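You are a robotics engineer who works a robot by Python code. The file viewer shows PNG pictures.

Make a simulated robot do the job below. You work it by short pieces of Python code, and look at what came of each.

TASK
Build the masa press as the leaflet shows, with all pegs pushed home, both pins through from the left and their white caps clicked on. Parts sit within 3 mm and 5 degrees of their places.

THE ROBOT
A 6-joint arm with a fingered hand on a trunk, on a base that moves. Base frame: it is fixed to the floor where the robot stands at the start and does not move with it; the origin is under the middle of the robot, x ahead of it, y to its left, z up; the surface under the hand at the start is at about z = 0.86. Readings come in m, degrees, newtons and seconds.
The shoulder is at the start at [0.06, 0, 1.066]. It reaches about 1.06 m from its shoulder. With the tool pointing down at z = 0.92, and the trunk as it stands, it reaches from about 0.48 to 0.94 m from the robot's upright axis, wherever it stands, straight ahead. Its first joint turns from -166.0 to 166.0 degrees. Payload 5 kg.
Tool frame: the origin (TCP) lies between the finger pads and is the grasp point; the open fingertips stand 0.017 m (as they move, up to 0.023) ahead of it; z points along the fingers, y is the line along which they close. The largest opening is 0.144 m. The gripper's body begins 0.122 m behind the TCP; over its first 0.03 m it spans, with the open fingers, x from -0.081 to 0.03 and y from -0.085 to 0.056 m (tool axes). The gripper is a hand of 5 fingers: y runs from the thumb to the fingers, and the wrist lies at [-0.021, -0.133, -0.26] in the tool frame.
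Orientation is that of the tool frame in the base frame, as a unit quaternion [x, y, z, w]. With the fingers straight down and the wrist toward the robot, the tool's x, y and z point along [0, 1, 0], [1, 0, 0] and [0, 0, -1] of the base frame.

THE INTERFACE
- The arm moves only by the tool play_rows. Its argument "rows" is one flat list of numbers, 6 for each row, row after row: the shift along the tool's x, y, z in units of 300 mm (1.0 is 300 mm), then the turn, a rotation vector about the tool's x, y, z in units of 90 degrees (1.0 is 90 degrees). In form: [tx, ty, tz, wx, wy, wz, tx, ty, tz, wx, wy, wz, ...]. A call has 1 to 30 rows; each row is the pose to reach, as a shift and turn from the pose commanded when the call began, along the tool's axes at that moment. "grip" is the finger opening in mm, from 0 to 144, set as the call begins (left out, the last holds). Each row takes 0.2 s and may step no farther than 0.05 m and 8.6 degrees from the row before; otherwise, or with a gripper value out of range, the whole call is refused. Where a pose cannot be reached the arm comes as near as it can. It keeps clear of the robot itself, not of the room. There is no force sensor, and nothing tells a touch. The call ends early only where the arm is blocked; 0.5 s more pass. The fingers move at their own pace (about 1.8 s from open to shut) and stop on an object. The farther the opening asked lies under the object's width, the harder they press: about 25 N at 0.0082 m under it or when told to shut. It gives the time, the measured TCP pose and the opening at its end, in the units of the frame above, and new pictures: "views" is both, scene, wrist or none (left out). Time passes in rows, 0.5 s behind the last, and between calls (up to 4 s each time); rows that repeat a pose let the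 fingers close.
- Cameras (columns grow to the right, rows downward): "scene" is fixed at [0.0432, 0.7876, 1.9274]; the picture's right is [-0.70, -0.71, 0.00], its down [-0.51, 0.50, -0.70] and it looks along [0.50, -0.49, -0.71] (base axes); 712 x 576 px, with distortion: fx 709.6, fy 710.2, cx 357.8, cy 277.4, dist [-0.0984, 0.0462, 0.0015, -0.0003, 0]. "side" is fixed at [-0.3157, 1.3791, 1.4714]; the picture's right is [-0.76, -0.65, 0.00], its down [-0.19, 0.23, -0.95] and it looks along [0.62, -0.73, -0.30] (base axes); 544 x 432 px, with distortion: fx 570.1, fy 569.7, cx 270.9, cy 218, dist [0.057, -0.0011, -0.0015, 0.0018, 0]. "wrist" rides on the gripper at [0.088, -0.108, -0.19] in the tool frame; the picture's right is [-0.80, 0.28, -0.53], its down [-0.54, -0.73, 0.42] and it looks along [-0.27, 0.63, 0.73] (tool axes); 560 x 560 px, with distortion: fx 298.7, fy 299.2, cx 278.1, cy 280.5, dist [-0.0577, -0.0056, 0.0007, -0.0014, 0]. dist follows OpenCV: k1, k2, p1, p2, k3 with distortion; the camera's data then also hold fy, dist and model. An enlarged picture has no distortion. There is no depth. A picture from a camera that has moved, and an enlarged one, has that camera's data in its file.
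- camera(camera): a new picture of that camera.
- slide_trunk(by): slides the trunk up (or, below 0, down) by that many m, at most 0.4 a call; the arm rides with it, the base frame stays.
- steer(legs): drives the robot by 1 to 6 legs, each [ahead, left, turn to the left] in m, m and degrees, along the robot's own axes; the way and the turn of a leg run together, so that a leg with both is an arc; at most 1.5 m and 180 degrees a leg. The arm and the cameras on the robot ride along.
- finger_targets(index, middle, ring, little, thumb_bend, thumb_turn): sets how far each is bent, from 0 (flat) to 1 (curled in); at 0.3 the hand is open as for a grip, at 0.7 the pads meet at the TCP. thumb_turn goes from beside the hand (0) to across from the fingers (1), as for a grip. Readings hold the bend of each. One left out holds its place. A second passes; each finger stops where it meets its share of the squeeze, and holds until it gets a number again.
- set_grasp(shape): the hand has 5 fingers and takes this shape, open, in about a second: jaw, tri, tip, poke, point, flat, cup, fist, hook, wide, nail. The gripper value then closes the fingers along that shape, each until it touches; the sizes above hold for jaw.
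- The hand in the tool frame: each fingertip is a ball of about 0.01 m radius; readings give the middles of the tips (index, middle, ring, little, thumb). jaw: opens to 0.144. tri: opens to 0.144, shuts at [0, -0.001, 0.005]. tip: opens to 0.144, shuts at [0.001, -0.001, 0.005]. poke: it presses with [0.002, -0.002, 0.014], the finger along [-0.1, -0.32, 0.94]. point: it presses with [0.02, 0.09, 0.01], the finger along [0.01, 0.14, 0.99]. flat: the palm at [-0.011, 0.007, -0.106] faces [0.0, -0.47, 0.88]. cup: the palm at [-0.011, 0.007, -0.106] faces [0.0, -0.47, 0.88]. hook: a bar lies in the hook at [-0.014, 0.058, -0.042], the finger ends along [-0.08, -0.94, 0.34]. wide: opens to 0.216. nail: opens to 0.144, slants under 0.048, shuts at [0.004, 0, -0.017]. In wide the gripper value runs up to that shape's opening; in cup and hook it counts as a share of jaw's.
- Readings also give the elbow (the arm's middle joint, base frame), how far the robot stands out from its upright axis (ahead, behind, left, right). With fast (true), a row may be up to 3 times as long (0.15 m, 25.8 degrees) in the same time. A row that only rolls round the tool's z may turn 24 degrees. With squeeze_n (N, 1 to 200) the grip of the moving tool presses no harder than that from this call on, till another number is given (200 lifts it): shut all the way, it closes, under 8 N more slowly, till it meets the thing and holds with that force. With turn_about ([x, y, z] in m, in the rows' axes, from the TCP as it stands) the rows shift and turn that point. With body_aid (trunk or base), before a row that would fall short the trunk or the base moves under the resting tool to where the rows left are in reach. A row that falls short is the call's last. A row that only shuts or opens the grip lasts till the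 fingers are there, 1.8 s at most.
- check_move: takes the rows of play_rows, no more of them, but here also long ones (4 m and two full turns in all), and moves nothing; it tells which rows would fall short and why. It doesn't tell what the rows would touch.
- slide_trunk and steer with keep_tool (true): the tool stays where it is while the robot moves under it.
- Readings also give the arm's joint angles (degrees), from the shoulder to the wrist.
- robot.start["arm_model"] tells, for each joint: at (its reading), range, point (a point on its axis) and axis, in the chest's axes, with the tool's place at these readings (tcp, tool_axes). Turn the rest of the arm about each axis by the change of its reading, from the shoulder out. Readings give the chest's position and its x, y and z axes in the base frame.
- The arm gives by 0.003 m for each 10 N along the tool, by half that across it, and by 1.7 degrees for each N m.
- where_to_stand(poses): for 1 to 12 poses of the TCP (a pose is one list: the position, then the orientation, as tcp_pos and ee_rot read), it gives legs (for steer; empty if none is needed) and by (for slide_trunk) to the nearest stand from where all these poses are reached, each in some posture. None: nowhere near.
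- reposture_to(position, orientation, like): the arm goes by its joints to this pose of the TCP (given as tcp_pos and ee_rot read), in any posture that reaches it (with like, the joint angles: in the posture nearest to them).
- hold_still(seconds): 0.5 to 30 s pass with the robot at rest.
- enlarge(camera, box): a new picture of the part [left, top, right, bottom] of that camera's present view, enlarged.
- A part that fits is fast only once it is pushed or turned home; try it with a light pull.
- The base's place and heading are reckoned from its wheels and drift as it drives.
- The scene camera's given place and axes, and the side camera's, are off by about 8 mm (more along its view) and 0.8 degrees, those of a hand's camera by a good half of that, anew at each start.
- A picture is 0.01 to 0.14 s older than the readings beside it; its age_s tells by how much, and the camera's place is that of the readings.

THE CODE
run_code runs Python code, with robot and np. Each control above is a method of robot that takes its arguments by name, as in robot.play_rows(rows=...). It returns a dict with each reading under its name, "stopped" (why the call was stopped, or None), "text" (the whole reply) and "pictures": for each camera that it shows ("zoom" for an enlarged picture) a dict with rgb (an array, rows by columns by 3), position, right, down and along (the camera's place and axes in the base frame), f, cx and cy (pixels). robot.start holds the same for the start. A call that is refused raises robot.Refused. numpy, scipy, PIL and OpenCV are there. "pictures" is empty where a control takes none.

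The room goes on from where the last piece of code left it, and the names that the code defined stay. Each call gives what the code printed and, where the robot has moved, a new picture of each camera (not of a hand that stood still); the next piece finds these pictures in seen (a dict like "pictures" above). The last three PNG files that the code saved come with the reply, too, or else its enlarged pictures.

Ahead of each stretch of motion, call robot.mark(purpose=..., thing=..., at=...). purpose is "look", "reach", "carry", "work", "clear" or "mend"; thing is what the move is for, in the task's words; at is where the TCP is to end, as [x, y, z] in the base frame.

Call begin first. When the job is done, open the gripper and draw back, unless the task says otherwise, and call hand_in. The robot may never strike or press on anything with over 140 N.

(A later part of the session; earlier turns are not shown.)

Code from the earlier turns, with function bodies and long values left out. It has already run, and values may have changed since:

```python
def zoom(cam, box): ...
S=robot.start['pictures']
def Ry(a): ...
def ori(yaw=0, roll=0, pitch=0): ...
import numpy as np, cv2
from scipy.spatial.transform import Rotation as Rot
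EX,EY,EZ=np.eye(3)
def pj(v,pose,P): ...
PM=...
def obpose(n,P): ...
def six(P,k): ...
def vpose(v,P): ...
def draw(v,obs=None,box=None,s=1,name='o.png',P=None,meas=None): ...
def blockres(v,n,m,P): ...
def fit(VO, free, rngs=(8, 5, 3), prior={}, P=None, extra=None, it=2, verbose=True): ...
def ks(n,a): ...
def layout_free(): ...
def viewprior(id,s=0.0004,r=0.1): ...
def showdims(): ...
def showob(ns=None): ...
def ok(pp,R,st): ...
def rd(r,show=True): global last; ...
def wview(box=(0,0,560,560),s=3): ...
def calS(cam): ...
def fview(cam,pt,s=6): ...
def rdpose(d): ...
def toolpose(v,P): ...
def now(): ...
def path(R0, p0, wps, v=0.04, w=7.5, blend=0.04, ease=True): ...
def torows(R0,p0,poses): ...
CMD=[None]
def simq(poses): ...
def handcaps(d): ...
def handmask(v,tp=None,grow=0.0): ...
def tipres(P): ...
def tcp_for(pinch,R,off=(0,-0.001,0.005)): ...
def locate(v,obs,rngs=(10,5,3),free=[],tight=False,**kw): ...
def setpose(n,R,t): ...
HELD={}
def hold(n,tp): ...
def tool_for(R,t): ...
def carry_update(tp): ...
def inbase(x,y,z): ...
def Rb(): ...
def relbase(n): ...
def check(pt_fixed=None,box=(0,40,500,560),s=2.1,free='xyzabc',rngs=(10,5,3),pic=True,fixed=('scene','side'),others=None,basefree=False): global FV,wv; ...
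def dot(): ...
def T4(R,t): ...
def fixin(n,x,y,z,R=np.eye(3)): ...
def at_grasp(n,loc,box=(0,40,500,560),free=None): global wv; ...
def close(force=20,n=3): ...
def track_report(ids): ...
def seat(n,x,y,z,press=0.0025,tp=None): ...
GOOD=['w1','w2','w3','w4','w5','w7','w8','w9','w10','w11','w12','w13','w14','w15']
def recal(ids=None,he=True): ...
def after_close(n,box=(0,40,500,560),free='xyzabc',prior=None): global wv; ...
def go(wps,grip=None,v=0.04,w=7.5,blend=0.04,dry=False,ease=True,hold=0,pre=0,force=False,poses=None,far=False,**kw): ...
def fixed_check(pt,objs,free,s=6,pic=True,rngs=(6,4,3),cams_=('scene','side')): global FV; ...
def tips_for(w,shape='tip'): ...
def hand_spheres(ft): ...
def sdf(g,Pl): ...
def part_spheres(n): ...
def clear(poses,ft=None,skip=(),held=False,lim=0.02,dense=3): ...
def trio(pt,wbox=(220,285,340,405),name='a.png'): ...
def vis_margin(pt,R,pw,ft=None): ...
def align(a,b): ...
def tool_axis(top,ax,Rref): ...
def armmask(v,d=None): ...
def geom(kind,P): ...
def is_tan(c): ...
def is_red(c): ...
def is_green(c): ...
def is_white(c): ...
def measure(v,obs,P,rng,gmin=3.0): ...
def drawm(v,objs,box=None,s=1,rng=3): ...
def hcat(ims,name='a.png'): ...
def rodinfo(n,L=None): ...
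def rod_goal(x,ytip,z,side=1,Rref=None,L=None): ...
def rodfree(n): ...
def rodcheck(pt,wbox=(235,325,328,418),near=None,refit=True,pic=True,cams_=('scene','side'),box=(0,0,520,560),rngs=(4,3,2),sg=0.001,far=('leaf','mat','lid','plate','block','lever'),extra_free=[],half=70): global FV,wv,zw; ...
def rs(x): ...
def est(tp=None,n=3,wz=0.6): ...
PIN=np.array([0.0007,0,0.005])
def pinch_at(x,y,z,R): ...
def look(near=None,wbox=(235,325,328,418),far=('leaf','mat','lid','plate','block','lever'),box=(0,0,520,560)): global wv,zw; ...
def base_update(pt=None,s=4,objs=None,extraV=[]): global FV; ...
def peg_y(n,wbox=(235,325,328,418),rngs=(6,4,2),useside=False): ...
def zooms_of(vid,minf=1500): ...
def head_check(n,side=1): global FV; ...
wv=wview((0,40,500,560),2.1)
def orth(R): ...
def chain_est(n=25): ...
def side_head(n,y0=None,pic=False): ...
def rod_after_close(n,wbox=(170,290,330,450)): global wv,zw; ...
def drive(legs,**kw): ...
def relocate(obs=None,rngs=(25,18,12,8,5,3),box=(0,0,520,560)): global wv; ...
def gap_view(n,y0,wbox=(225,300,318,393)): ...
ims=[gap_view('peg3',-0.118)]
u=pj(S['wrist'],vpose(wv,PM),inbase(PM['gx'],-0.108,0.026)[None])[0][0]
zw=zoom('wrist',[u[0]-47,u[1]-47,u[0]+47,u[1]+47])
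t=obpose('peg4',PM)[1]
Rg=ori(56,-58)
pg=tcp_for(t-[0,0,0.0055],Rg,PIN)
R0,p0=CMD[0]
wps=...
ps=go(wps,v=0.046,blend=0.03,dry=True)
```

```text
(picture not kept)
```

```python
tp=toolpose(wv,PM); CMD[0]=est(tp,wz=0.2); pg=tcp_for(t-[0,0,0.0046],Rg,(0.0007,-0.001,0.005))
go([(pg+[0,0,0.02],Rg),(pg,Rg)],v=0.012,blend=0.005)
close(20,2); tp=rod_after_close('peg4'); print('pinch below top',(PIN-HELD['t'])@-HELD['R'][:,2])
R0,p0=CMD[0]
Ri=Rb()@Ry(-6)@ori(0,32); pt,Rr=rod_goal(PM['rx'],-0.110,PM['sz']+0.001,side=-1,Rref=Ri)
ps=[(p0+[0,0,z],R0) for z in (0.006,0.016,0.03)]
ps+=path(R0,ps[-1][0],[(p0+[0,0,0.06],R0),(p0+[-0.01,0.005,0.2],R0),((0.665,0.2,1.17),ori(42,-38)),((0.65,-0.1,1.12),Ry(-3)@ori(18,2)),((0.625,-0.44,1.04),Rr),(pt+[0,-0.012,0.08],Rr),(pt+[0,-0.005,0.02],Rr),(pt,Rr)],v=0.046,blend=0.025)
go(None,poses=ps,dry=True); print(clear(ps[3:],held=True,skip=['ps4'],lim=0.03))
```

```text
est-vis mm [ 0.  -0.2  0.1] deg [0.02 0.03 0.03]
rows 5 end q [ -66.   35.   91. -102.   59.   33.] maxerr 0.0mm minsv 0.094 maxdq 1 elbow max 91 min 90
t 167.4 tcp [0.6796, 0.4021, 0.96] [0.254, 0.837, -0.141, 0.465] w 0.0336 q [-65.8, 34.9, 0.0, 92.2, -102.4, 58.5, 33.7] chest [0.1299, -0.1272, 1.0642]  
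 meas-aim mm [ 2.9 -2.   0.3] deg [-0.08 -0.07  0.27] | meas-chain [2.6 0.  0. ] [-0.25 -0.31 -0.01]
rows 2 end q [ -66.   35.   91. -102.   59.   33.] maxerr 0.0mm minsv 0.094 maxdq 1 elbow max 91 min 91
t 169.1 tcp [0.6795, 0.4021, 0.9602] [0.254, 0.836, -0.14, 0.465] w 0.0126 q [-65.8, 34.9, 0.0, 92.2, -102.4, 58.5, 33.8] chest [0.1299, -0.1272, 1.0643]  
 meas-aim mm [ 2.8 -2.   0.5] deg [-0.   -0.16  0.29] | meas-chain [2.4 0.  0.3] [-0.16 -0.37  0.01]
 tips [0.0003, 0.0139, 0.0052] [0.0003, -0.019, 0.0039]
w59 he_t [ 0.0876 -0.1102 -0.1899] he_R diff [-0.0594  0.4896 -0.1265]
 view w59 n 724 med|r| 0.48 out% 1
 vis-read mm [-1.3  2.2 -0.4] deg [ 0.03  0.07 -0.05] sd [np.float64(0.03), np.float64(0.02), np.float64(0.02)]
 view w59 n 19 med|r| 0.25 out% 0
 view x n 3 med|r| 0.52 out% 0
 moved mm [0.9 0.3 0.2] axis [0.0104 0.0106 0.9999]
held peg4 t [-0.003  -0.0013  0.002 ] axes [[-0.431, 0.556, 0.711], [0.304, 0.831, -0.466], [-0.85, 0.016, -0.527]]
pinch below top 0.004711602822438993
rows 31 end q [  62.   39.   91.   33.   84. -109.] maxerr 0.0mm minsv 0.073 maxdq 14 elbow max 120 min 81
[(6.3, 'base', 'PART', 27), (21.8, 'table', 'PART', 27), (21.9, 'rpin', 'thumbtip', 1), (29.4, 'r1', 'PART', 27)]
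at 169 s; pictures: scene, wrist, side, a.png
```

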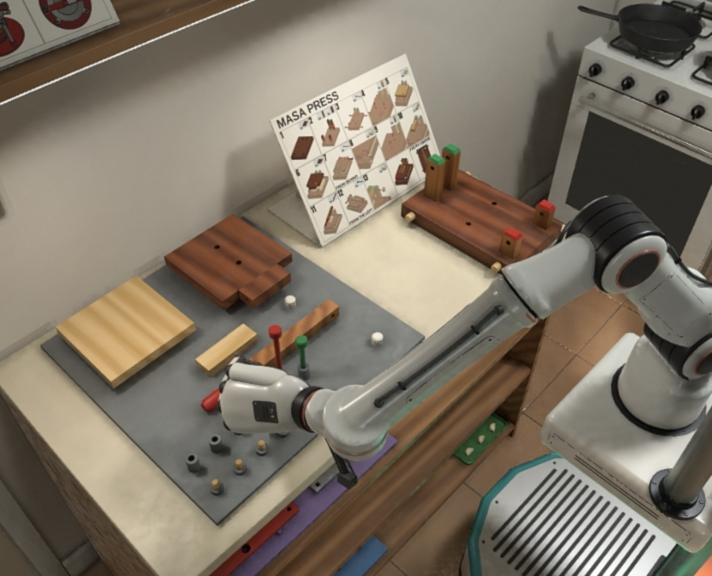

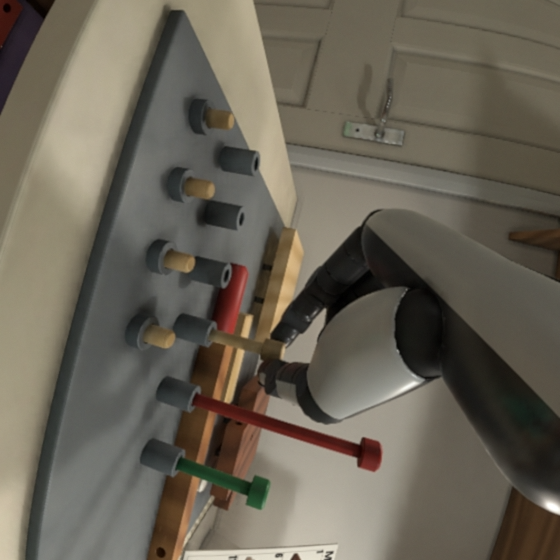

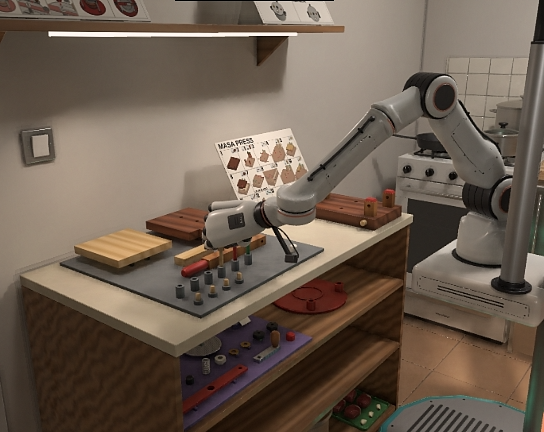

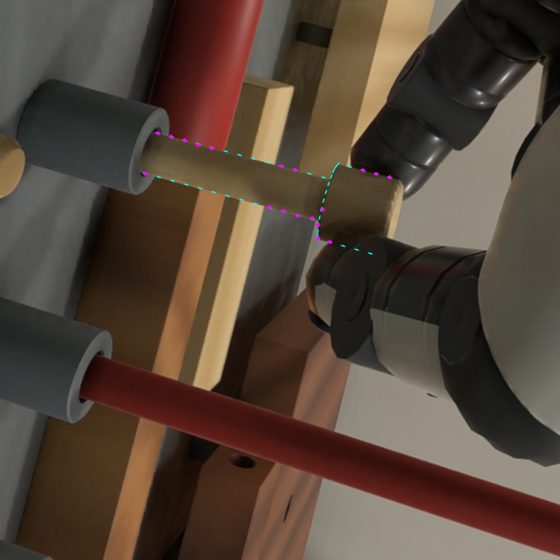

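```python
import inspect
names=['go','path','close','now','chain_est','est','clear','tips_for','reach','drive','relocate','wview','locate','look','at_grasp','after_close','rod_after_close','check','rodcheck','rodinfo','seat','base_update','fixed_check','head_check','gap_view','recal','fview','zoom','tri','cal','fit','draw','drawm','hcat','trio','handmask','armmask','dot','rd','hold','tool_for','tool_axis','rod_goal','tcp_for','pinch_at','fixin','obpose','relbase','setpose','inbase','ori']
from scipy.spatial.transform import Slerp
def resample(ps,n):
    R0,p0=CMD[0]; P=np.array([p0]+[a for a,b in ps]); sl=Slerp(np.arange(len(P)),Rot.from_matrix([R0]+[b for a,b in ps]))
    u=np.arange(1,n+1)*len(ps)/n
    return [(np.array([np.interp(x,np.arange(len(P)),P[:,k]) for k in range(3)]),sl(min(x,len(ps))).as_matrix()) for x in u]
def steps(ps):
    R0,p0=CMD[0]; P=np.array([p0]+[a for a,b in ps]); Rs=[R0]+[b for a,b in ps]
    return (np.linalg.norm(np.diff(P,axis=0),axis=1)*1000).round(0),np.array([np.degrees(Rot.from_matrix(Rs[i+1]@Rs[i].T).magnitude()) for i in range(len(ps))]).round(1)
print(steps(ps))
p30=resample(ps,30); s_,a_=steps(p30); print(s_,a_)
print(clear(p30,held=True,skip=('ps4',)))
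if s_.max()<=49.5 and a_.max()<8.5:
    robot.mark(purpose='carry',thing='headed peg',at=list(p30[-1][0]))
    go(None,poses=p30)
    tp=rodcheck(inbase(PM['rx'],-0.14,0.025),wbox=(160,285,305,400),half=130,sg=0.002,rngs=(10,6,3,2))
```

```text
(array([ 6., 10., 14., 18., 39., 46., 46., 33., 46., 46., 46., 46., 46., 46., 46., 46., 46., 46., 46., 46., 46., 46., 46., 46., 46., 46., 44., 46., 42., 39.,
       18.]), array([0. , 0. , 0. , 0. , 0. , 0. , 0. , 2.8, 5.3, 5.4, 5.4, 5.5, 6.5, 6.8, 6.8, 6.8, 6.8, 6.8, 5.9, 4.5, 4.4, 4.4, 4.4, 4.4, 4.4, 4.3, 1.5, 0. , 0. , 0. ,
       0. ]))
[ 6. 11. 15. 22. 41. 47. 42. 35. 47. 47. 47. 47. 47. 47. 47. 47. 47. 47. 47. 47. 47. 47. 47. 47. 47. 45. 47. 43. 40. 20.] [0.  0.  0.  0.  0.  0.  0.7 3.6 5.5 5.5 5.6 6.  6.9 7.  7.  7.  7.  6.5 5.2 4.6 4.6 4.6 4.6 4.6 4.5 2.  0.2 0.  0.  0. ]
[(4.3, 'mat', 'PART', 0), (6.3, 'base', 'PART', 29), (14.5, 'table', 'PART', 0)]
rows 30 end q [  62.   39.   91.   33.   84. -109.] maxerr 0.0mm minsv 0.072 maxdq 14 elbow max 120 min 81
t 176.2 tcp [0.6154, -0.4935, 0.8884] [0.662, 0.694, 0.232, -0.16] w 0.0104 q [62.2, 38.7, 0.0, 91.7, 33.1, 83.6, -108.9] chest [0.1298, -0.1291, 1.0665]  
 meas-aim mm [-0.  -1.5 -0.3] deg [ 0.29 -0.3  -0.25] | meas-chain [-0.2  0.5 -0.5] [ 0.02 -0.02 -0.25]
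w60 he_t [ 0.0864 -0.1083 -0.1903] he_R diff [ 0.0187  0.1679 -0.0572]
 view w60 n 540 med|r| 0.42 out% 5
 vis-read mm [ 0.   0.5 -1. ] deg [-0.02  0.    0.06] sd [np.float64(0.06), np.float64(0.07), np.float64(0.07)]
 view w60 n 433 med|r| 0.39 out% 1
 view scene74 n 57 med|r| 0.99 out% 2
 view side74 n 42 med|r| 0.14 out% 0
 part moved in hand mm [-0.6  0.   0.7] axis [0.013 0.001 0.018]
held peg4 t [-0.0026 -0.0018  0.0012] axes [[-0.435, 0.555, 0.709], [0.322, 0.831, -0.454], [-0.841, 0.03, -0.54]]
  peg4 top mm [-120.7 -201.    26.1] tip [-121.5 -111.    24.9] axis [ 0.0092 -0.9999  0.0135]
at 176 s; pictures: scene, wrist, side, a.png
```

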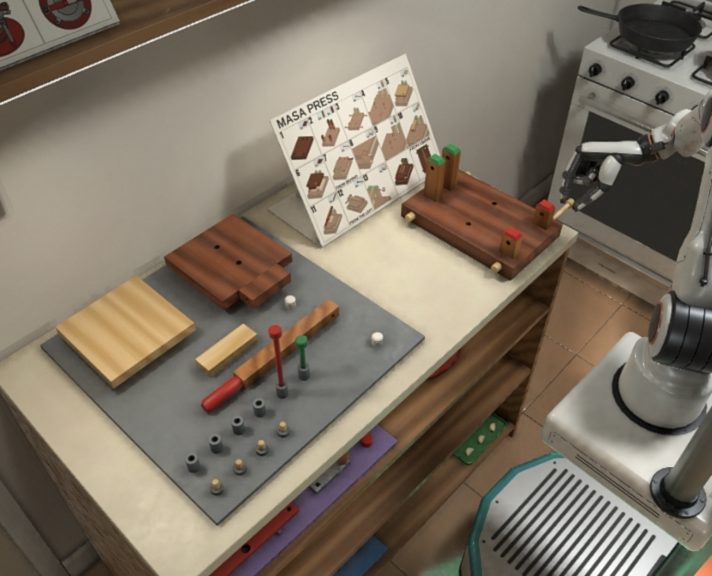

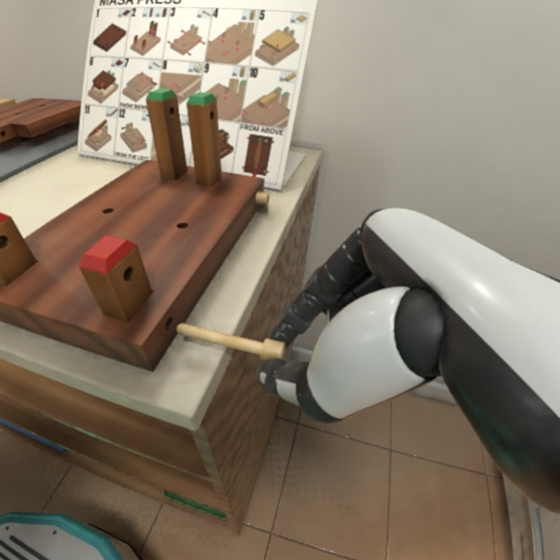

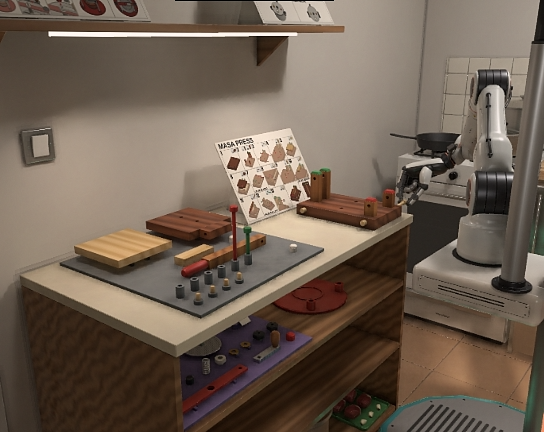

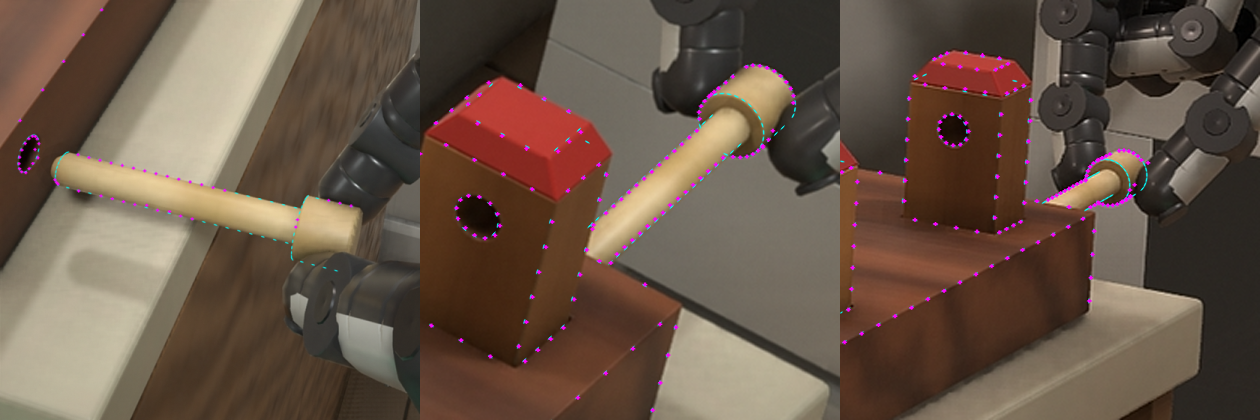

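```python
CMD[0]=est(tp)
Rref=CMD[0][0]
w=[rod_goal(PM['rx'],-y,PM['sz'],side=-1,Rref=Rref) for y in (0.1045,0.096,0.060,0.026,0.0235)]
ps=path(*CMD[0],w[:1],v=0.007,blend=0)+path(w[0][1],w[0][0],w[1:2],v=0.005,blend=0,ease=False)+path(w[1][1],w[1][0],w[2:4],v=0.012,blend=0)+[w[4]]
print(steps(ps)); print(clear(ps,lim=0.01))
robot.mark(purpose='work',thing='headed peg',at=list(ps[-1][0]))
go(None,poses=ps)
tp=rodcheck(inbase(PM['rx'],-0.11,0.025),wbox=(215,300,318,403),half=100,sg=0.002,rngs=(6,3,2))
```

```text
est-vis mm [ 0.  -0.3  0.3] deg [-0.    0.01  0.05]
(array([ 7.,  4.,  4.,  4.,  9., 11., 11., 11., 11.,  9.,  4.,  3.]), array([1., 0., 0., 0., 0., 0., 0., 0., 0., 0., 0., 0.]))
[(-3.4, 'peg4', 'thumbtip', 1), (-2.2, 'base', 'thumbtip', 11)]
rows 12 end q [  58.   29.  108.   41.   76. -111.] maxerr 0.0mm minsv 0.116 maxdq 2 elbow max 108 min 93
t 178.9 tcp [0.6137, -0.4075, 0.8886] [0.665, 0.69, 0.237, -0.161] w 0.0103 q [58.2, 29.2, 0.0, 108.1, 40.9, 76.1, -110.5] chest [0.1298, -0.1295, 1.0665]  
 meas-aim mm [ 0.8 -2.   1.5] deg [-0.23 -0.18 -0.13] | meas-chain [ 0.7 -1.1  0.4] [-0.21 -0.18 -0.27]
w61 he_t [ 0.0861 -0.1078 -0.1911] he_R diff [0.1267 0.2422 0.0211]
 view w61 n 595 med|r| 0.4 out% 3
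 vis-read mm [-0.7 -0.7 -0.7] deg [0.01 0.14 0.05] sd [np.float64(0.06), np.float64(0.04), np.float64(0.06)]
 view w61 n 436 med|r| 0.33 out% 1
 view scene75 n 5 med|r| 0.26 out% 0
 part moved in hand mm [ 0.6 -0.2 -0.5] axis [ 0.018  0.001 -0.007]
held peg4 t [-0.0031 -0.0013  0.0016] axes [[-0.421, 0.555, 0.717], [0.329, 0.831, -0.449], [-0.845, 0.047, -0.532]]
  peg4 top mm [-119.5 -116.5   26.2] tip [-120.9  -26.4   26.4] axis [ 0.0162 -0.9999 -0.0032]
at 179 s; pictures: scene, wrist, side, a.png
```

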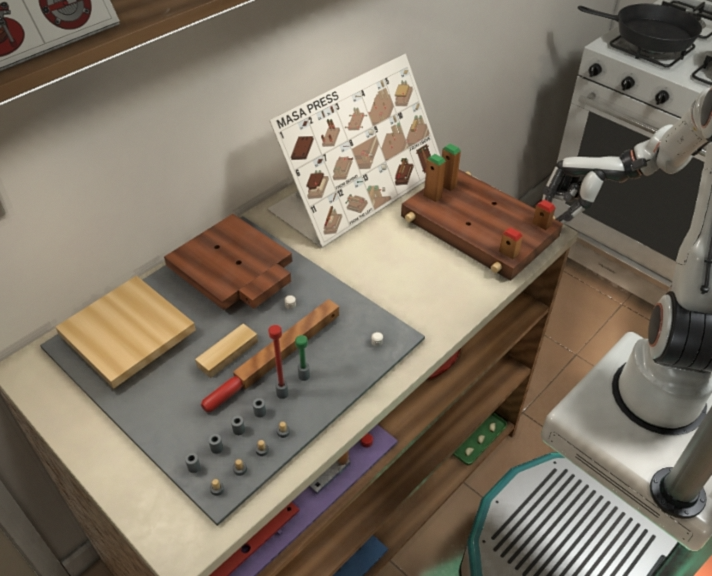

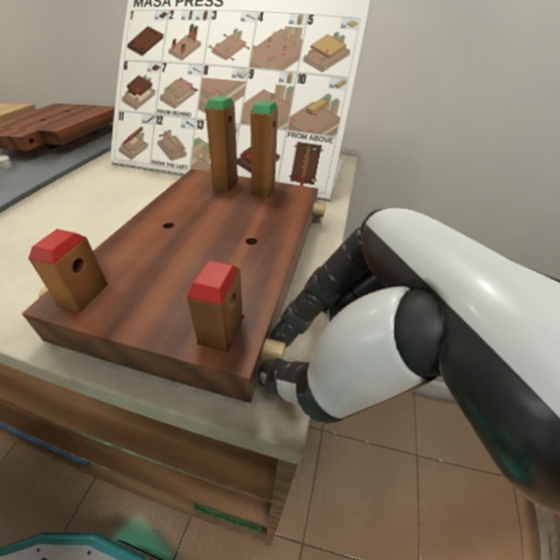

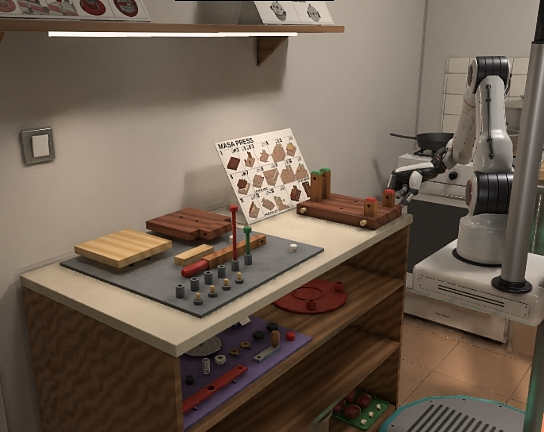

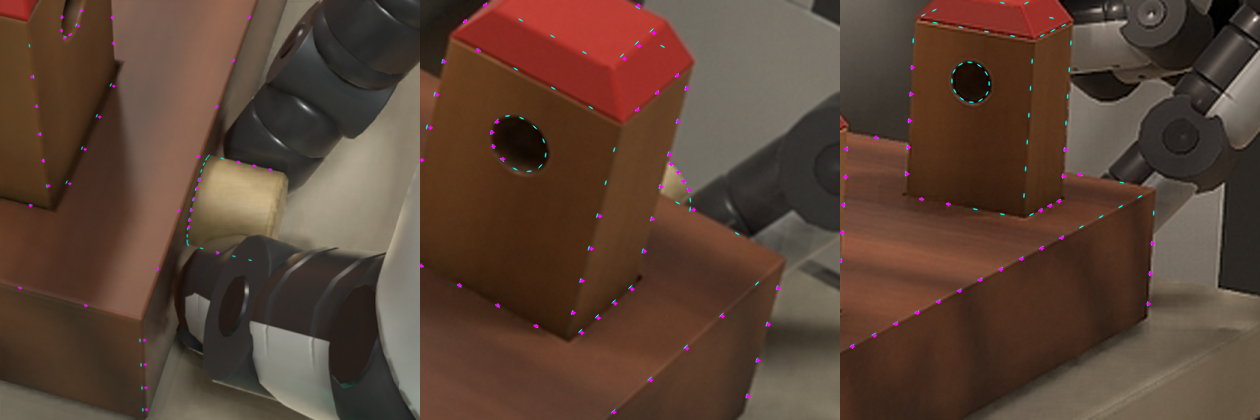

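```python
R0,p0=CMD[0]
p1=p0+Rb()@np.array([0,-0.024,0.001])
robot.mark(purpose='clear',thing='headed peg',at=list(p1))
go([(p1,R0)],grip=32,v=0.012,pre=4)
fixin('peg4',PM['rx'],-0.1162,0.0252,align(EZ,-EY)); HELD.clear()
tp=look(wbox=(205,300,308,403))
hcat([drawm(zw,['base','peg4']),zw['rgb']])
```

```text
rows 8 end q [  59.   32.  104.   39.   78. -110.] maxerr 0.0mm minsv 0.124 maxdq 1 elbow max 108 min 104
t 181.8 tcp [0.6135, -0.4309, 0.8903] [0.664, 0.69, 0.237, -0.164] w 0.0324 q [59.5, 31.7, 0.0, 103.8, 38.5, 78.4, -109.9] chest [0.1297, -0.129, 1.0665]  
 meas-aim mm [-0.3 -1.4  2.3] deg [0.02 0.03 0.03] | meas-chain [-0.4 -0.5  1. ] [ 0.03  0.03 -0.1 ]
w62 he_t [ 0.0867 -0.1086 -0.1891] he_R diff [-0.0027  0.1789  0.0633]
 view w62 n 581 med|r| 0.4 out% 3
 vis-read mm [-0.3  0.7 -1.2] deg [ 0.04  0.01 -0.01] sd [np.float64(0.06), np.float64(0.05), np.float64(0.06)]
 pinch in base mm [-118.6 -133.4   26.7]
at 182 s; pictures: scene, wrist, side, a.png
```

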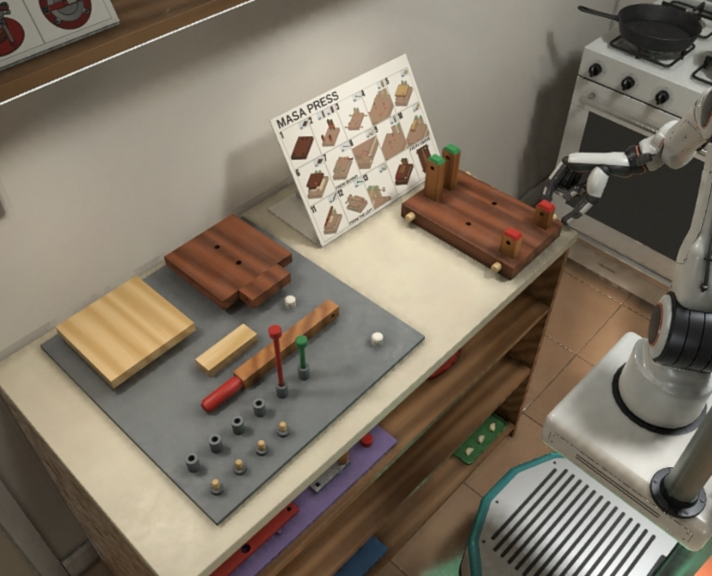

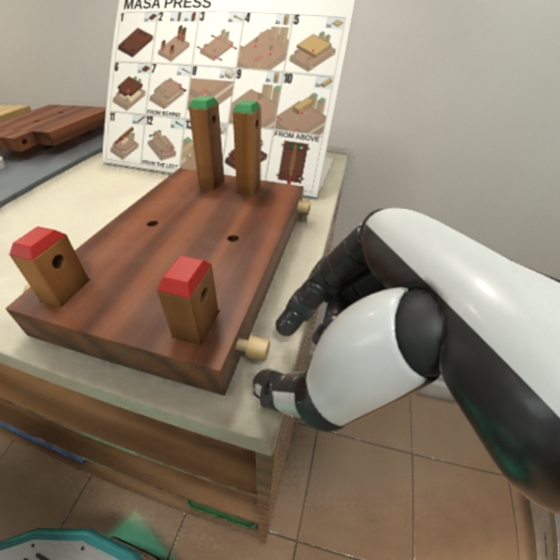

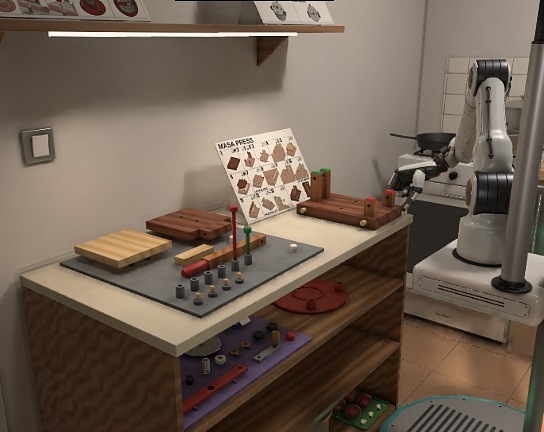

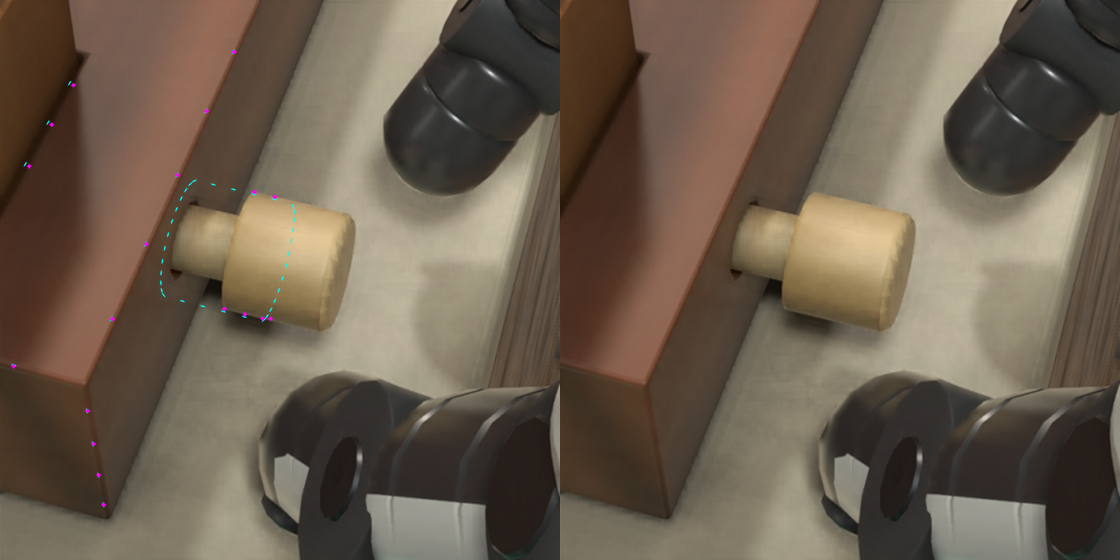

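```python
CMD[0]=est(tp); R0,p0=CMD[0]
a=pinch_at(PM['rx'],-0.142,0.0255,R0); b=pinch_at(PM['rx'],-0.1255,0.0255,R0)
ps=path(R0,p0,[a],v=0.005,blend=0,ease=False)+[a]+path(a[1],a[0],[b],v=0.0045,blend=0,ease=False)
print(steps(ps))
robot.mark(purpose='work',thing='headed peg',at=list(b[0]))
go(None,poses=ps,grip=0,squeeze_n=20)
tp=look(wbox=(205,300,308,403))
hcat([drawm(zw,['base','peg4']),zw['rgb']])
```

```text
est-vis mm [ 0.3 -0.6 -0. ] deg [-0.09 -0.03 -0.01]
(array([4., 4., 0., 4., 4., 4., 4.]), array([0., 0., 0., 0., 0., 0., 0.]))
rows 7 end q [  59.   31.  106.   39.   78. -111.] maxerr 0.0mm minsv 0.123 maxdq 1 elbow max 106 min 103
t 183.7 tcp [0.6111, -0.4239, 0.8889] [0.664, 0.69, 0.237, -0.163] w 0.0002 q [59.2, 30.8, 0.0, 105.4, 39.2, 77.7, -110.3] chest [0.1298, -0.1292, 1.0665]  
 meas-aim mm [-0.3 -1.6  1. ] deg [-0.03 -0.06 -0.01] | meas-chain [-0.6 -1.7  0.7] [-0.04 -0.05 -0.12]
w63 he_t [ 0.0869 -0.1077 -0.189 ] he_R diff [0.0803 0.1126 0.0543]
 view w63 n 585 med|r| 0.4 out% 3
 vis-read mm [ 0.5  0.8 -0.8] deg [-0.01  0.09  0.  ] sd [np.float64(0.06), np.float64(0.05), np.float64(0.06)]
 pinch in base mm [-119.9 -126.3   25.7]
at 184 s; pictures: scene, wrist, side, a.png
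```

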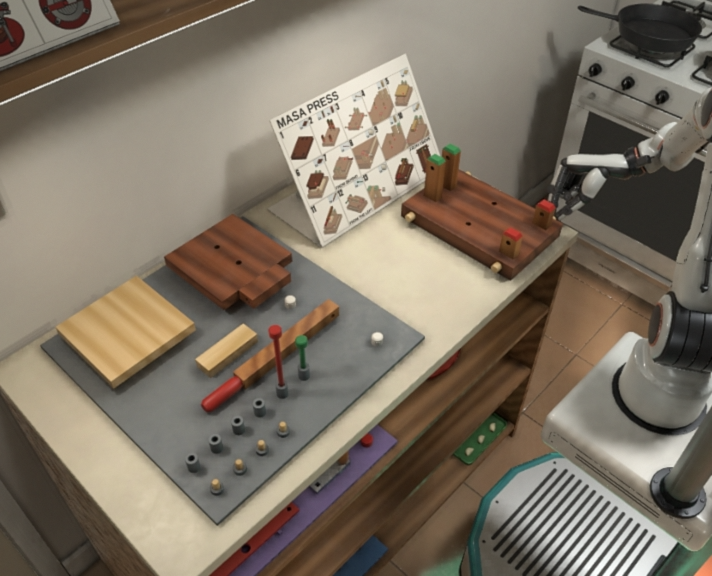

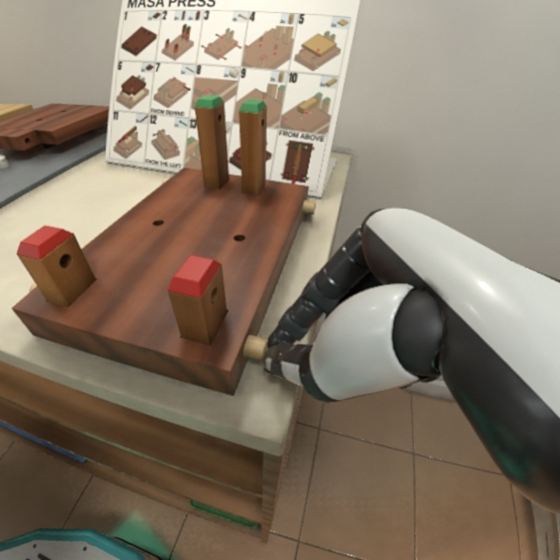

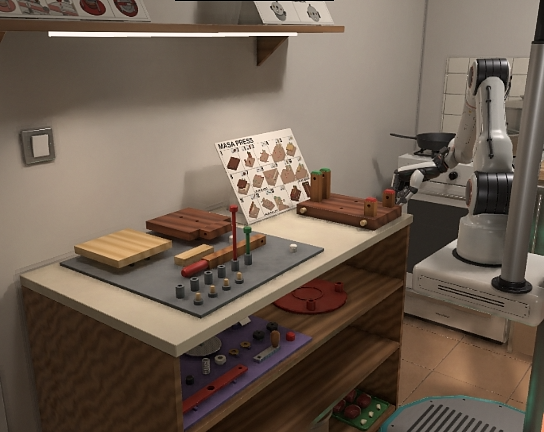

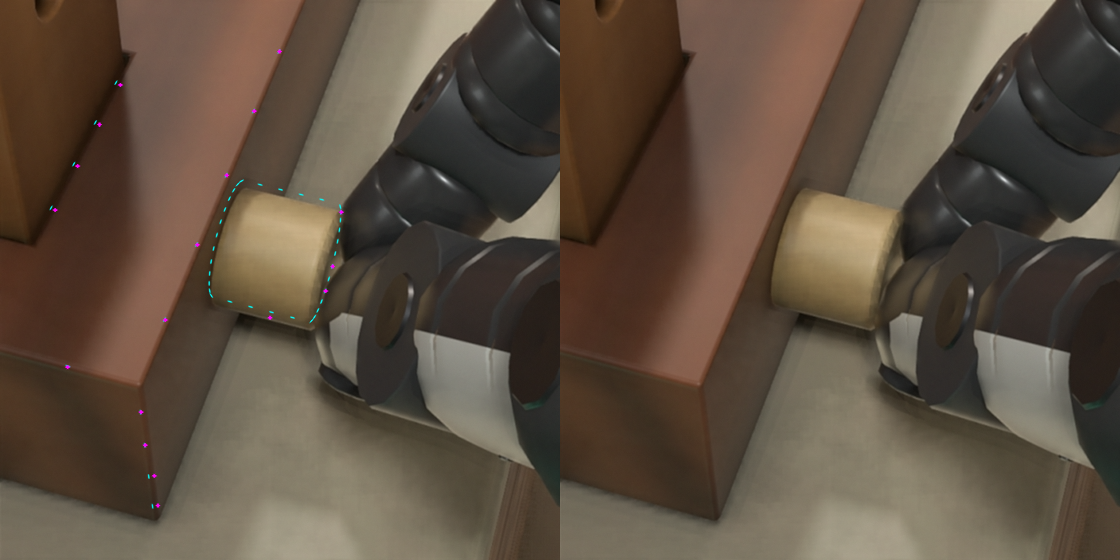

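```python
CMD[0]=est(tp); R0,p0=CMD[0]
b=pinch_at(PM['rx'],-0.1230,0.0255,R0)
R3=Rb()@Ry(-8)@ori(0,32); print(np.degrees(Rot.from_matrix(R3@R0.T).as_rotvec()))
w=[pinch_at(PM['rx']+0.005,-0.146,0.028,R0),pinch_at(PM['gx']-0.01,-0.146,0.028,R3),pinch_at(PM['gx'],-0.134,0.0255,R3)]
ps=[b,b]+path(b[1],b[0],w,v=0.035,blend=0.015)
print(steps(ps)); print(clear(ps,lim=0.012))
robot.mark(purpose='work',thing='headed peg',at=list(b[0]))
go(None,poses=ps[:2])
tp=look(wbox=(205,300,308,403)); i1=drawm(zw,['base','peg4'])
hcat([i1,zw['rgb']])
```

```text
est-vis mm [-0.1  0.3 -0.1] deg [ 0.   -0.02 -0.  ]
[-0.8108 -1.751   1.6277]
(array([ 3.,  0., 12., 21., 31., 31., 31., 31., 31., 31., 25., 12.]), array([0. , 0. , 0. , 0.2, 0.3, 0.3, 0.3, 0.3, 0.3, 0.3, 0.2, 0. ]))
[(-4.3, 'peg4', 'indextip', 0), (5.7, 'peg3', 'indextip', 11), (10.9, 'base', 'indextip', 0)]
rows 2 end q [  59.   31.  106.   40.   77. -111.] maxerr 0.0mm minsv 0.125 maxdq 1 elbow max 106 min 106
t 184.6 tcp [0.6116, -0.4236, 0.8887] [0.665, 0.69, 0.236, -0.162] w 0.0002 q [59.1, 30.5, 0.0, 105.8, 39.4, 77.4, -110.3] chest [0.1299, -0.1296, 1.0664]  
 meas-aim mm [ 0.3 -3.8  0.8] deg [-0.16 -0.04 -0.09] | meas-chain [ 0.  -4.2  0.5] [-0.2  -0.03 -0.2 ]
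w64 he_t [ 0.0885 -0.1076 -0.1896] he_R diff [0.0985 0.1874 0.0241]
 view w64 n 585 med|r| 0.4 out% 3
 vis-read mm [ 0.2  1.4 -0.2] deg [0.01 0.06 0.02] sd [np.float64(0.06), np.float64(0.05), np.float64(0.06)]
 pinch in base mm [-119.7 -125.4   26.1]
at 185 s; pictures: scene, wrist, side, a.png
```

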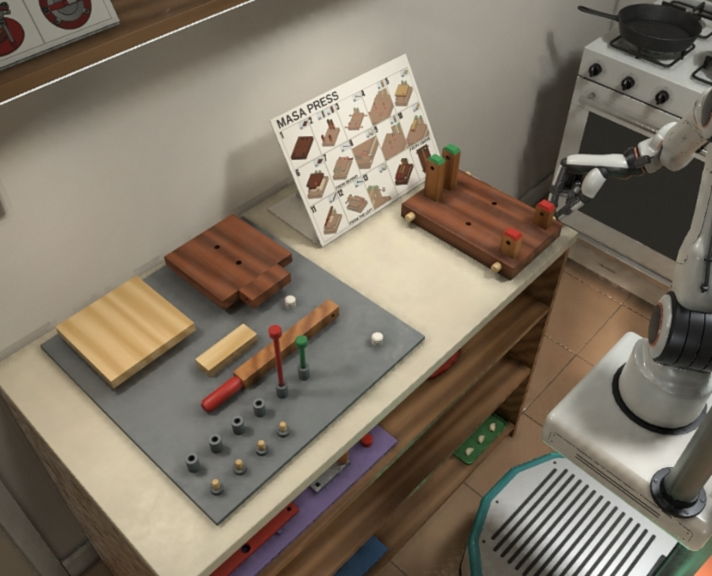

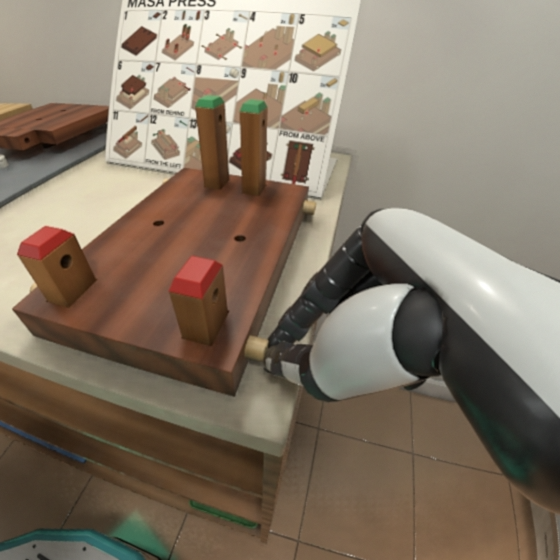

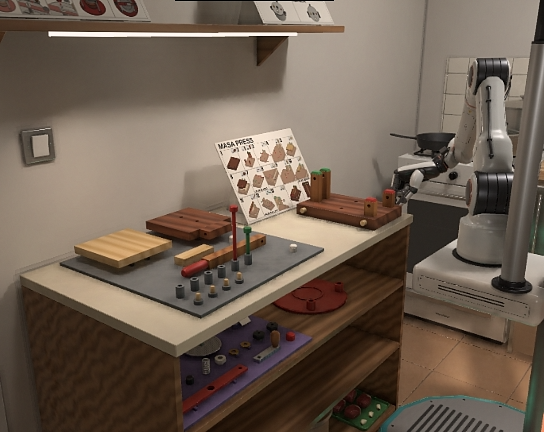

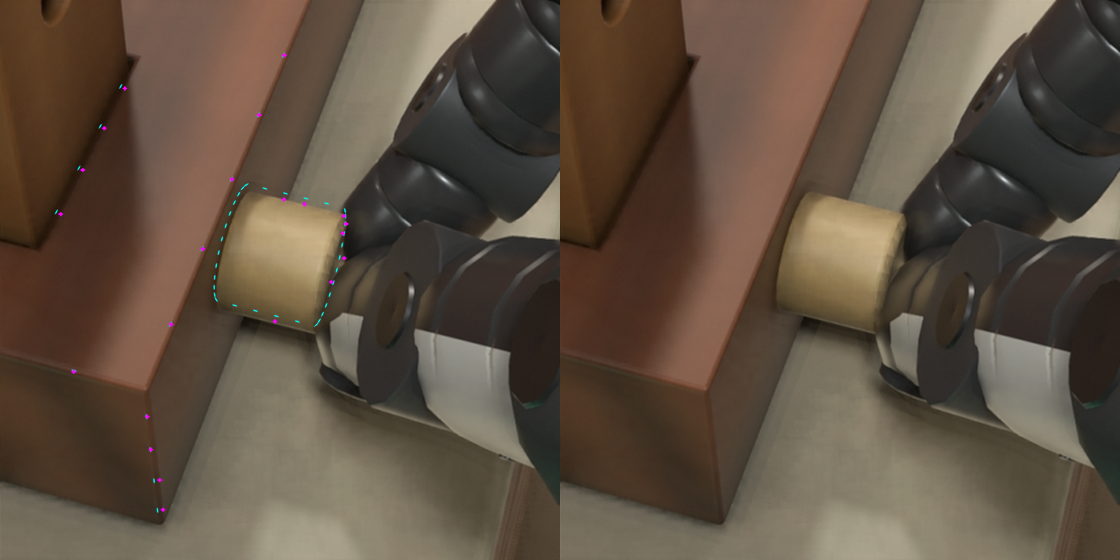

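```python
w=[pinch_at(PM['rx']+0.005,-0.146,0.028,R0),pinch_at(PM['gx']-0.015,-0.146,0.028,R3),pinch_at(PM['gx'],-0.1325,0.0255,R3)]
ps=path(*CMD[0],w,v=0.035,blend=0.015)
robot.mark(purpose='reach',thing='headed peg',at=list(ps[-1][0]))
go(None,poses=ps)
tp=look(wbox=(205,300,308,403)); i1=drawm(zw,['base','peg3'])
hcat([i1,zw['rgb']])
```

```text
rows 10 end q [ 42.  53.  68.  43.  73. -88.] maxerr 0.0mm minsv 0.086 maxdq 6 elbow max 104 min 68
t 187.6 tcp [0.8514, -0.4201, 0.8887] [0.652, 0.703, 0.239, -0.152] w 0.0002 q [41.6, 52.5, 0.0, 67.5, 42.4, 72.9, -88.1] chest [0.13, -0.1294, 1.0651]  
 meas-aim mm [-0.4  0.5  0.7] deg [ 0.01  0.1  -0.03] | meas-chain [-0.5  0.   0.3] [-0.02  0.1  -0.13]
w65 he_t [ 0.0861 -0.1076 -0.1892] he_R diff [ 0.0734  0.1801 -0.0556]
 view w65 n 245 med|r| 0.44 out% 4
 vis-read mm [ 0.4  0.5 -0.8] deg [0.08 0.05 0.07] sd [np.float64(0.06), np.float64(0.04), np.float64(0.05)]
 pinch in base mm [ 120.3 -131.5   25.4]
at 188 s; pictures: scene, wrist, side, a.png
```

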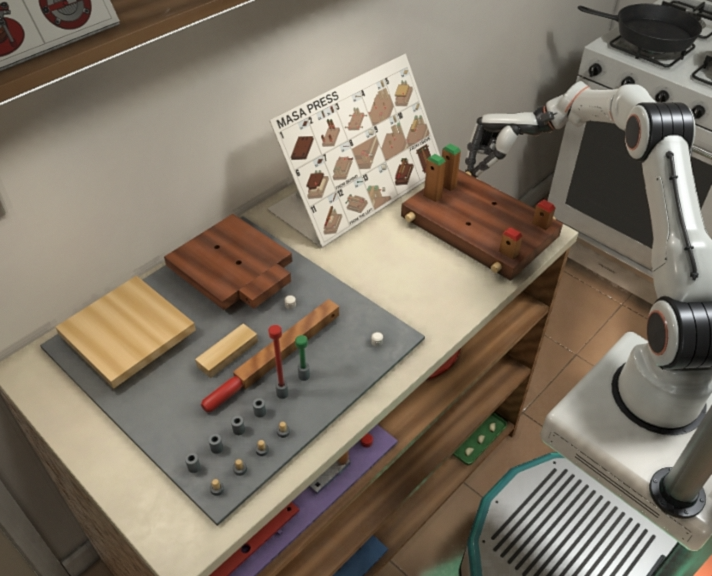

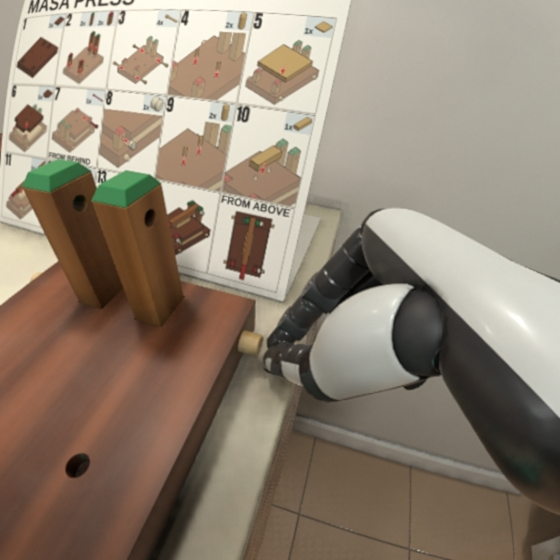

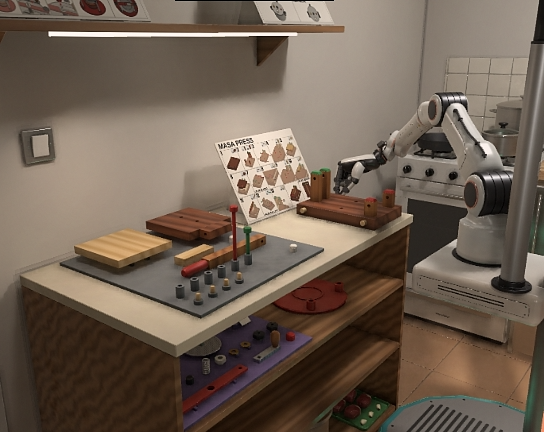

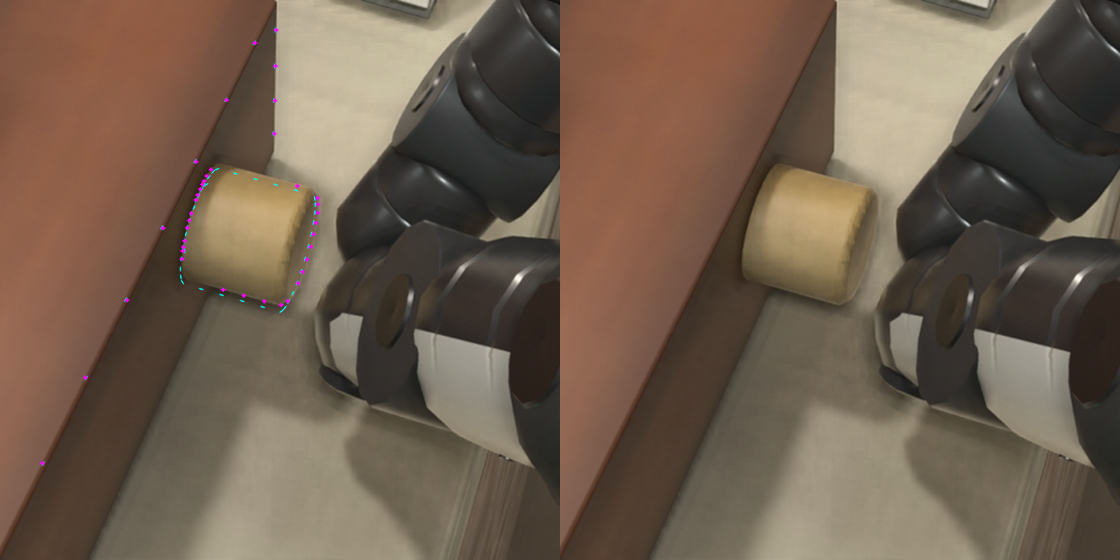

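```python
CMD[0]=est(tp); R0,p0=CMD[0]
b=pinch_at(PM['gx'],-0.1228,0.0250,R0)
ps=path(R0,p0,[b],v=0.0035,blend=0,ease=False)+[b]
robot.mark(purpose='work',thing='headed peg',at=list(b[0]))
go(None,poses=ps)
tp=look(wbox=(205,300,308,403)); i1=drawm(zw,['base','peg3'])
z1=zoom('wrist',(165,5,335,105)); z2=zoom('wrist',(150,95,320,205))
hcat([i1,z1['rgb']],'a.png'); hcat([z2['rgb']],'b.png')
```

```text
est-vis mm [ 0.  -0.1  0.1] deg [-0.01 -0.03  0.01]
rows 4 end q [ 41.  52.  69.  43.  72. -88.] maxerr 0.0mm minsv 0.087 maxdq 1 elbow max 69 min 68
t 188.8 tcp [0.8516, -0.4149, 0.8873] [0.653, 0.703, 0.238, -0.151] w 0.0002 q [41.2, 51.6, 0.0, 69.2, 43.2, 71.8, -88.4] chest [0.13, -0.1298, 1.0651]  
 meas-aim mm [ 0.2 -4.  -0.2] deg [-0.24  0.01 -0.18] | meas-chain [ 0.  -3.5 -0.5] [-0.18  0.12 -0.21]
w66 he_t [ 0.087  -0.1092 -0.1893] he_R diff [ 0.0502  0.1126 -0.0959]
 view w66 n 246 med|r| 0.47 out% 3
 vis-read mm [0.1 1.1 0. ] deg [ 0.03 -0.01  0.09] sd [np.float64(0.06), np.float64(0.04), np.float64(0.05)]
 pinch in base mm [ 120.3 -125.7   24.8]
at 189 s; pictures: scene, wrist, side, a.png, b.png
```

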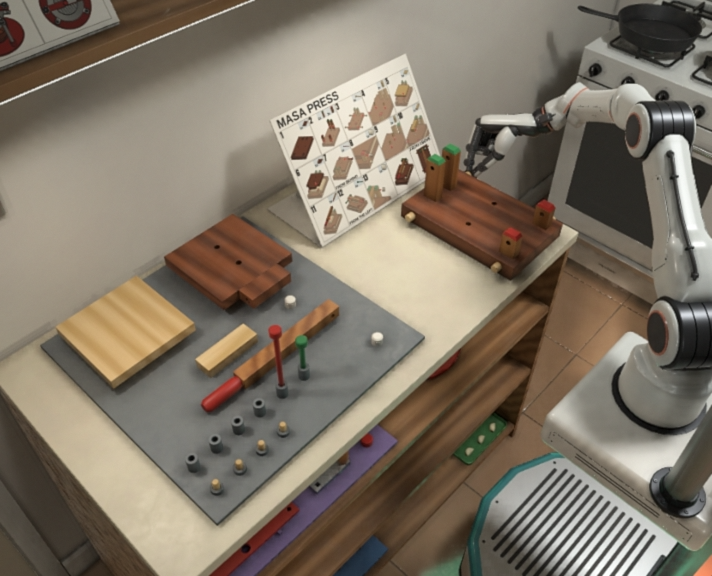

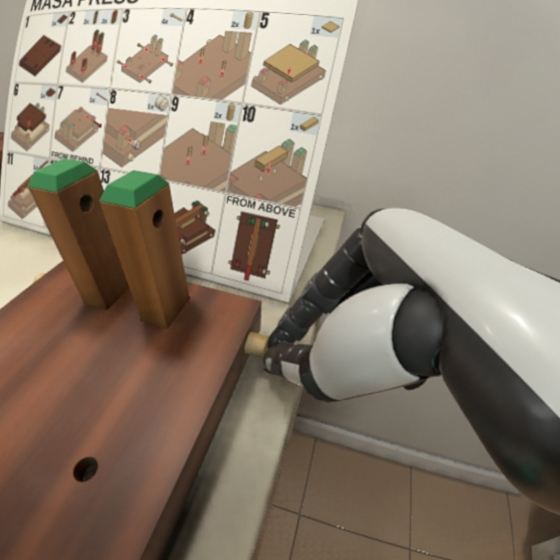

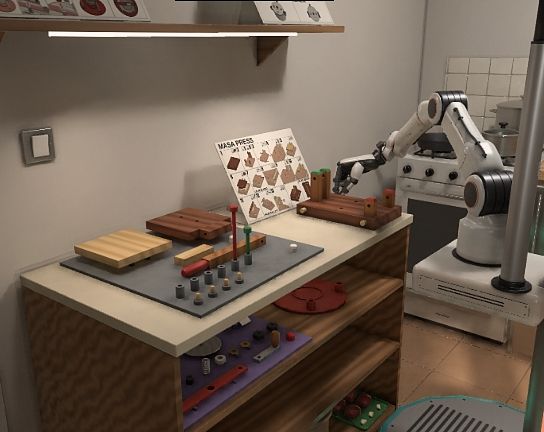

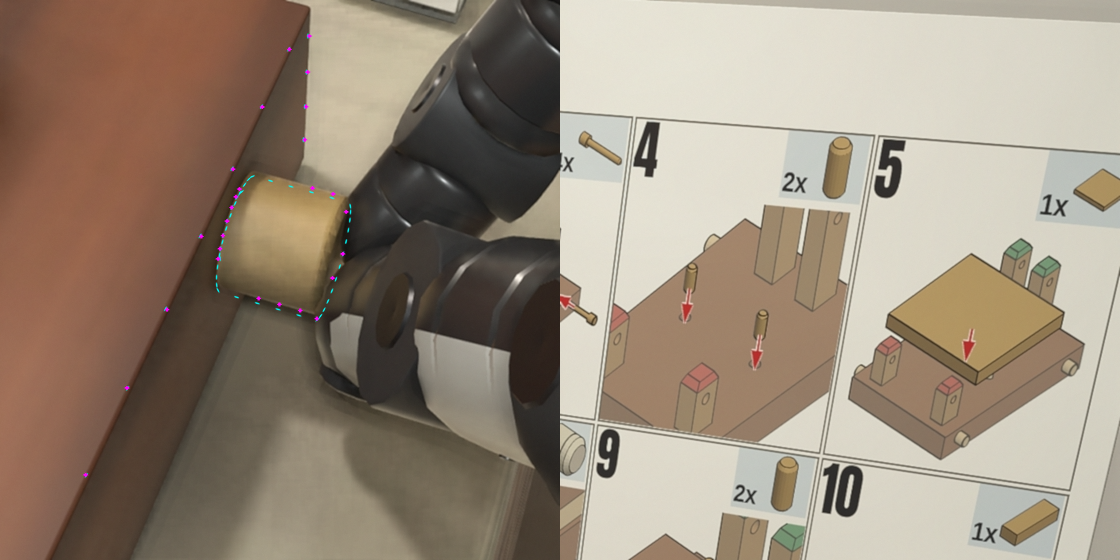

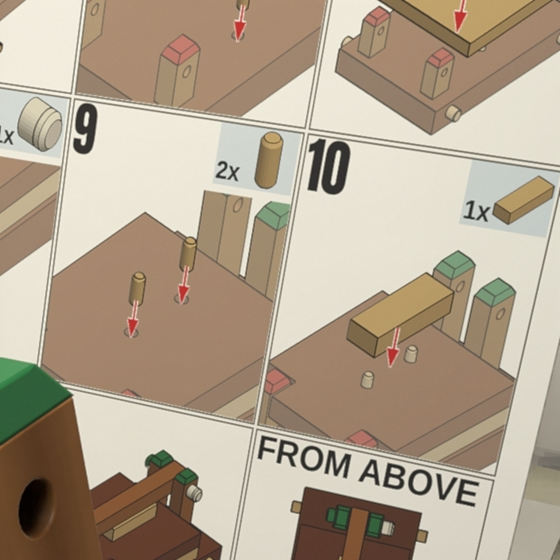

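```python
fixin('peg3',PM['gx'],-0.1161,0.0252,align(EZ,-EY))
for n in ['d1','d2','d3','d4','rpin','gpin','cap1','cap2','plate','lid','block','lever']:
    R,t=obpose(n,PM); print(n,t.round(4),np.degrees(Rot.from_matrix(R).as_rotvec()).round(1))
```

```text
d1 [0.612 0.547 0.891] [0. 0. 0.]
d2 [0.6146 0.4971 0.8911] [0. 0. 0.]
d3 [0.6172 0.447  0.8911] [0. 0. 0.]
d4 [0.6198 0.397  0.8911] [0. 0. 0.]
rpin [0.6825 0.3451 1.046 ] [-0.  0.  0.]
gpin [0.6854 0.29   0.9716] [ 0.1  0.1 -0. ]
cap1 [0.6472 0.1342 0.8853] [0. 0. 0.]
cap2 [0.8392 0.1896 0.8855] [0. 0. 0.]
plate [0.9915 0.4765 0.8877] [0.  0.  2.9]
lid [1.0049 0.2163 0.8877] [0. 0. 3.]
block [0.8267 0.3595 0.8649] [ 0.   0.  93.3]
lever [0.7632 0.1583 0.8649] [  0.    0.  -87.3]
at 189 s; pictures: none, as the robot has not moved
```

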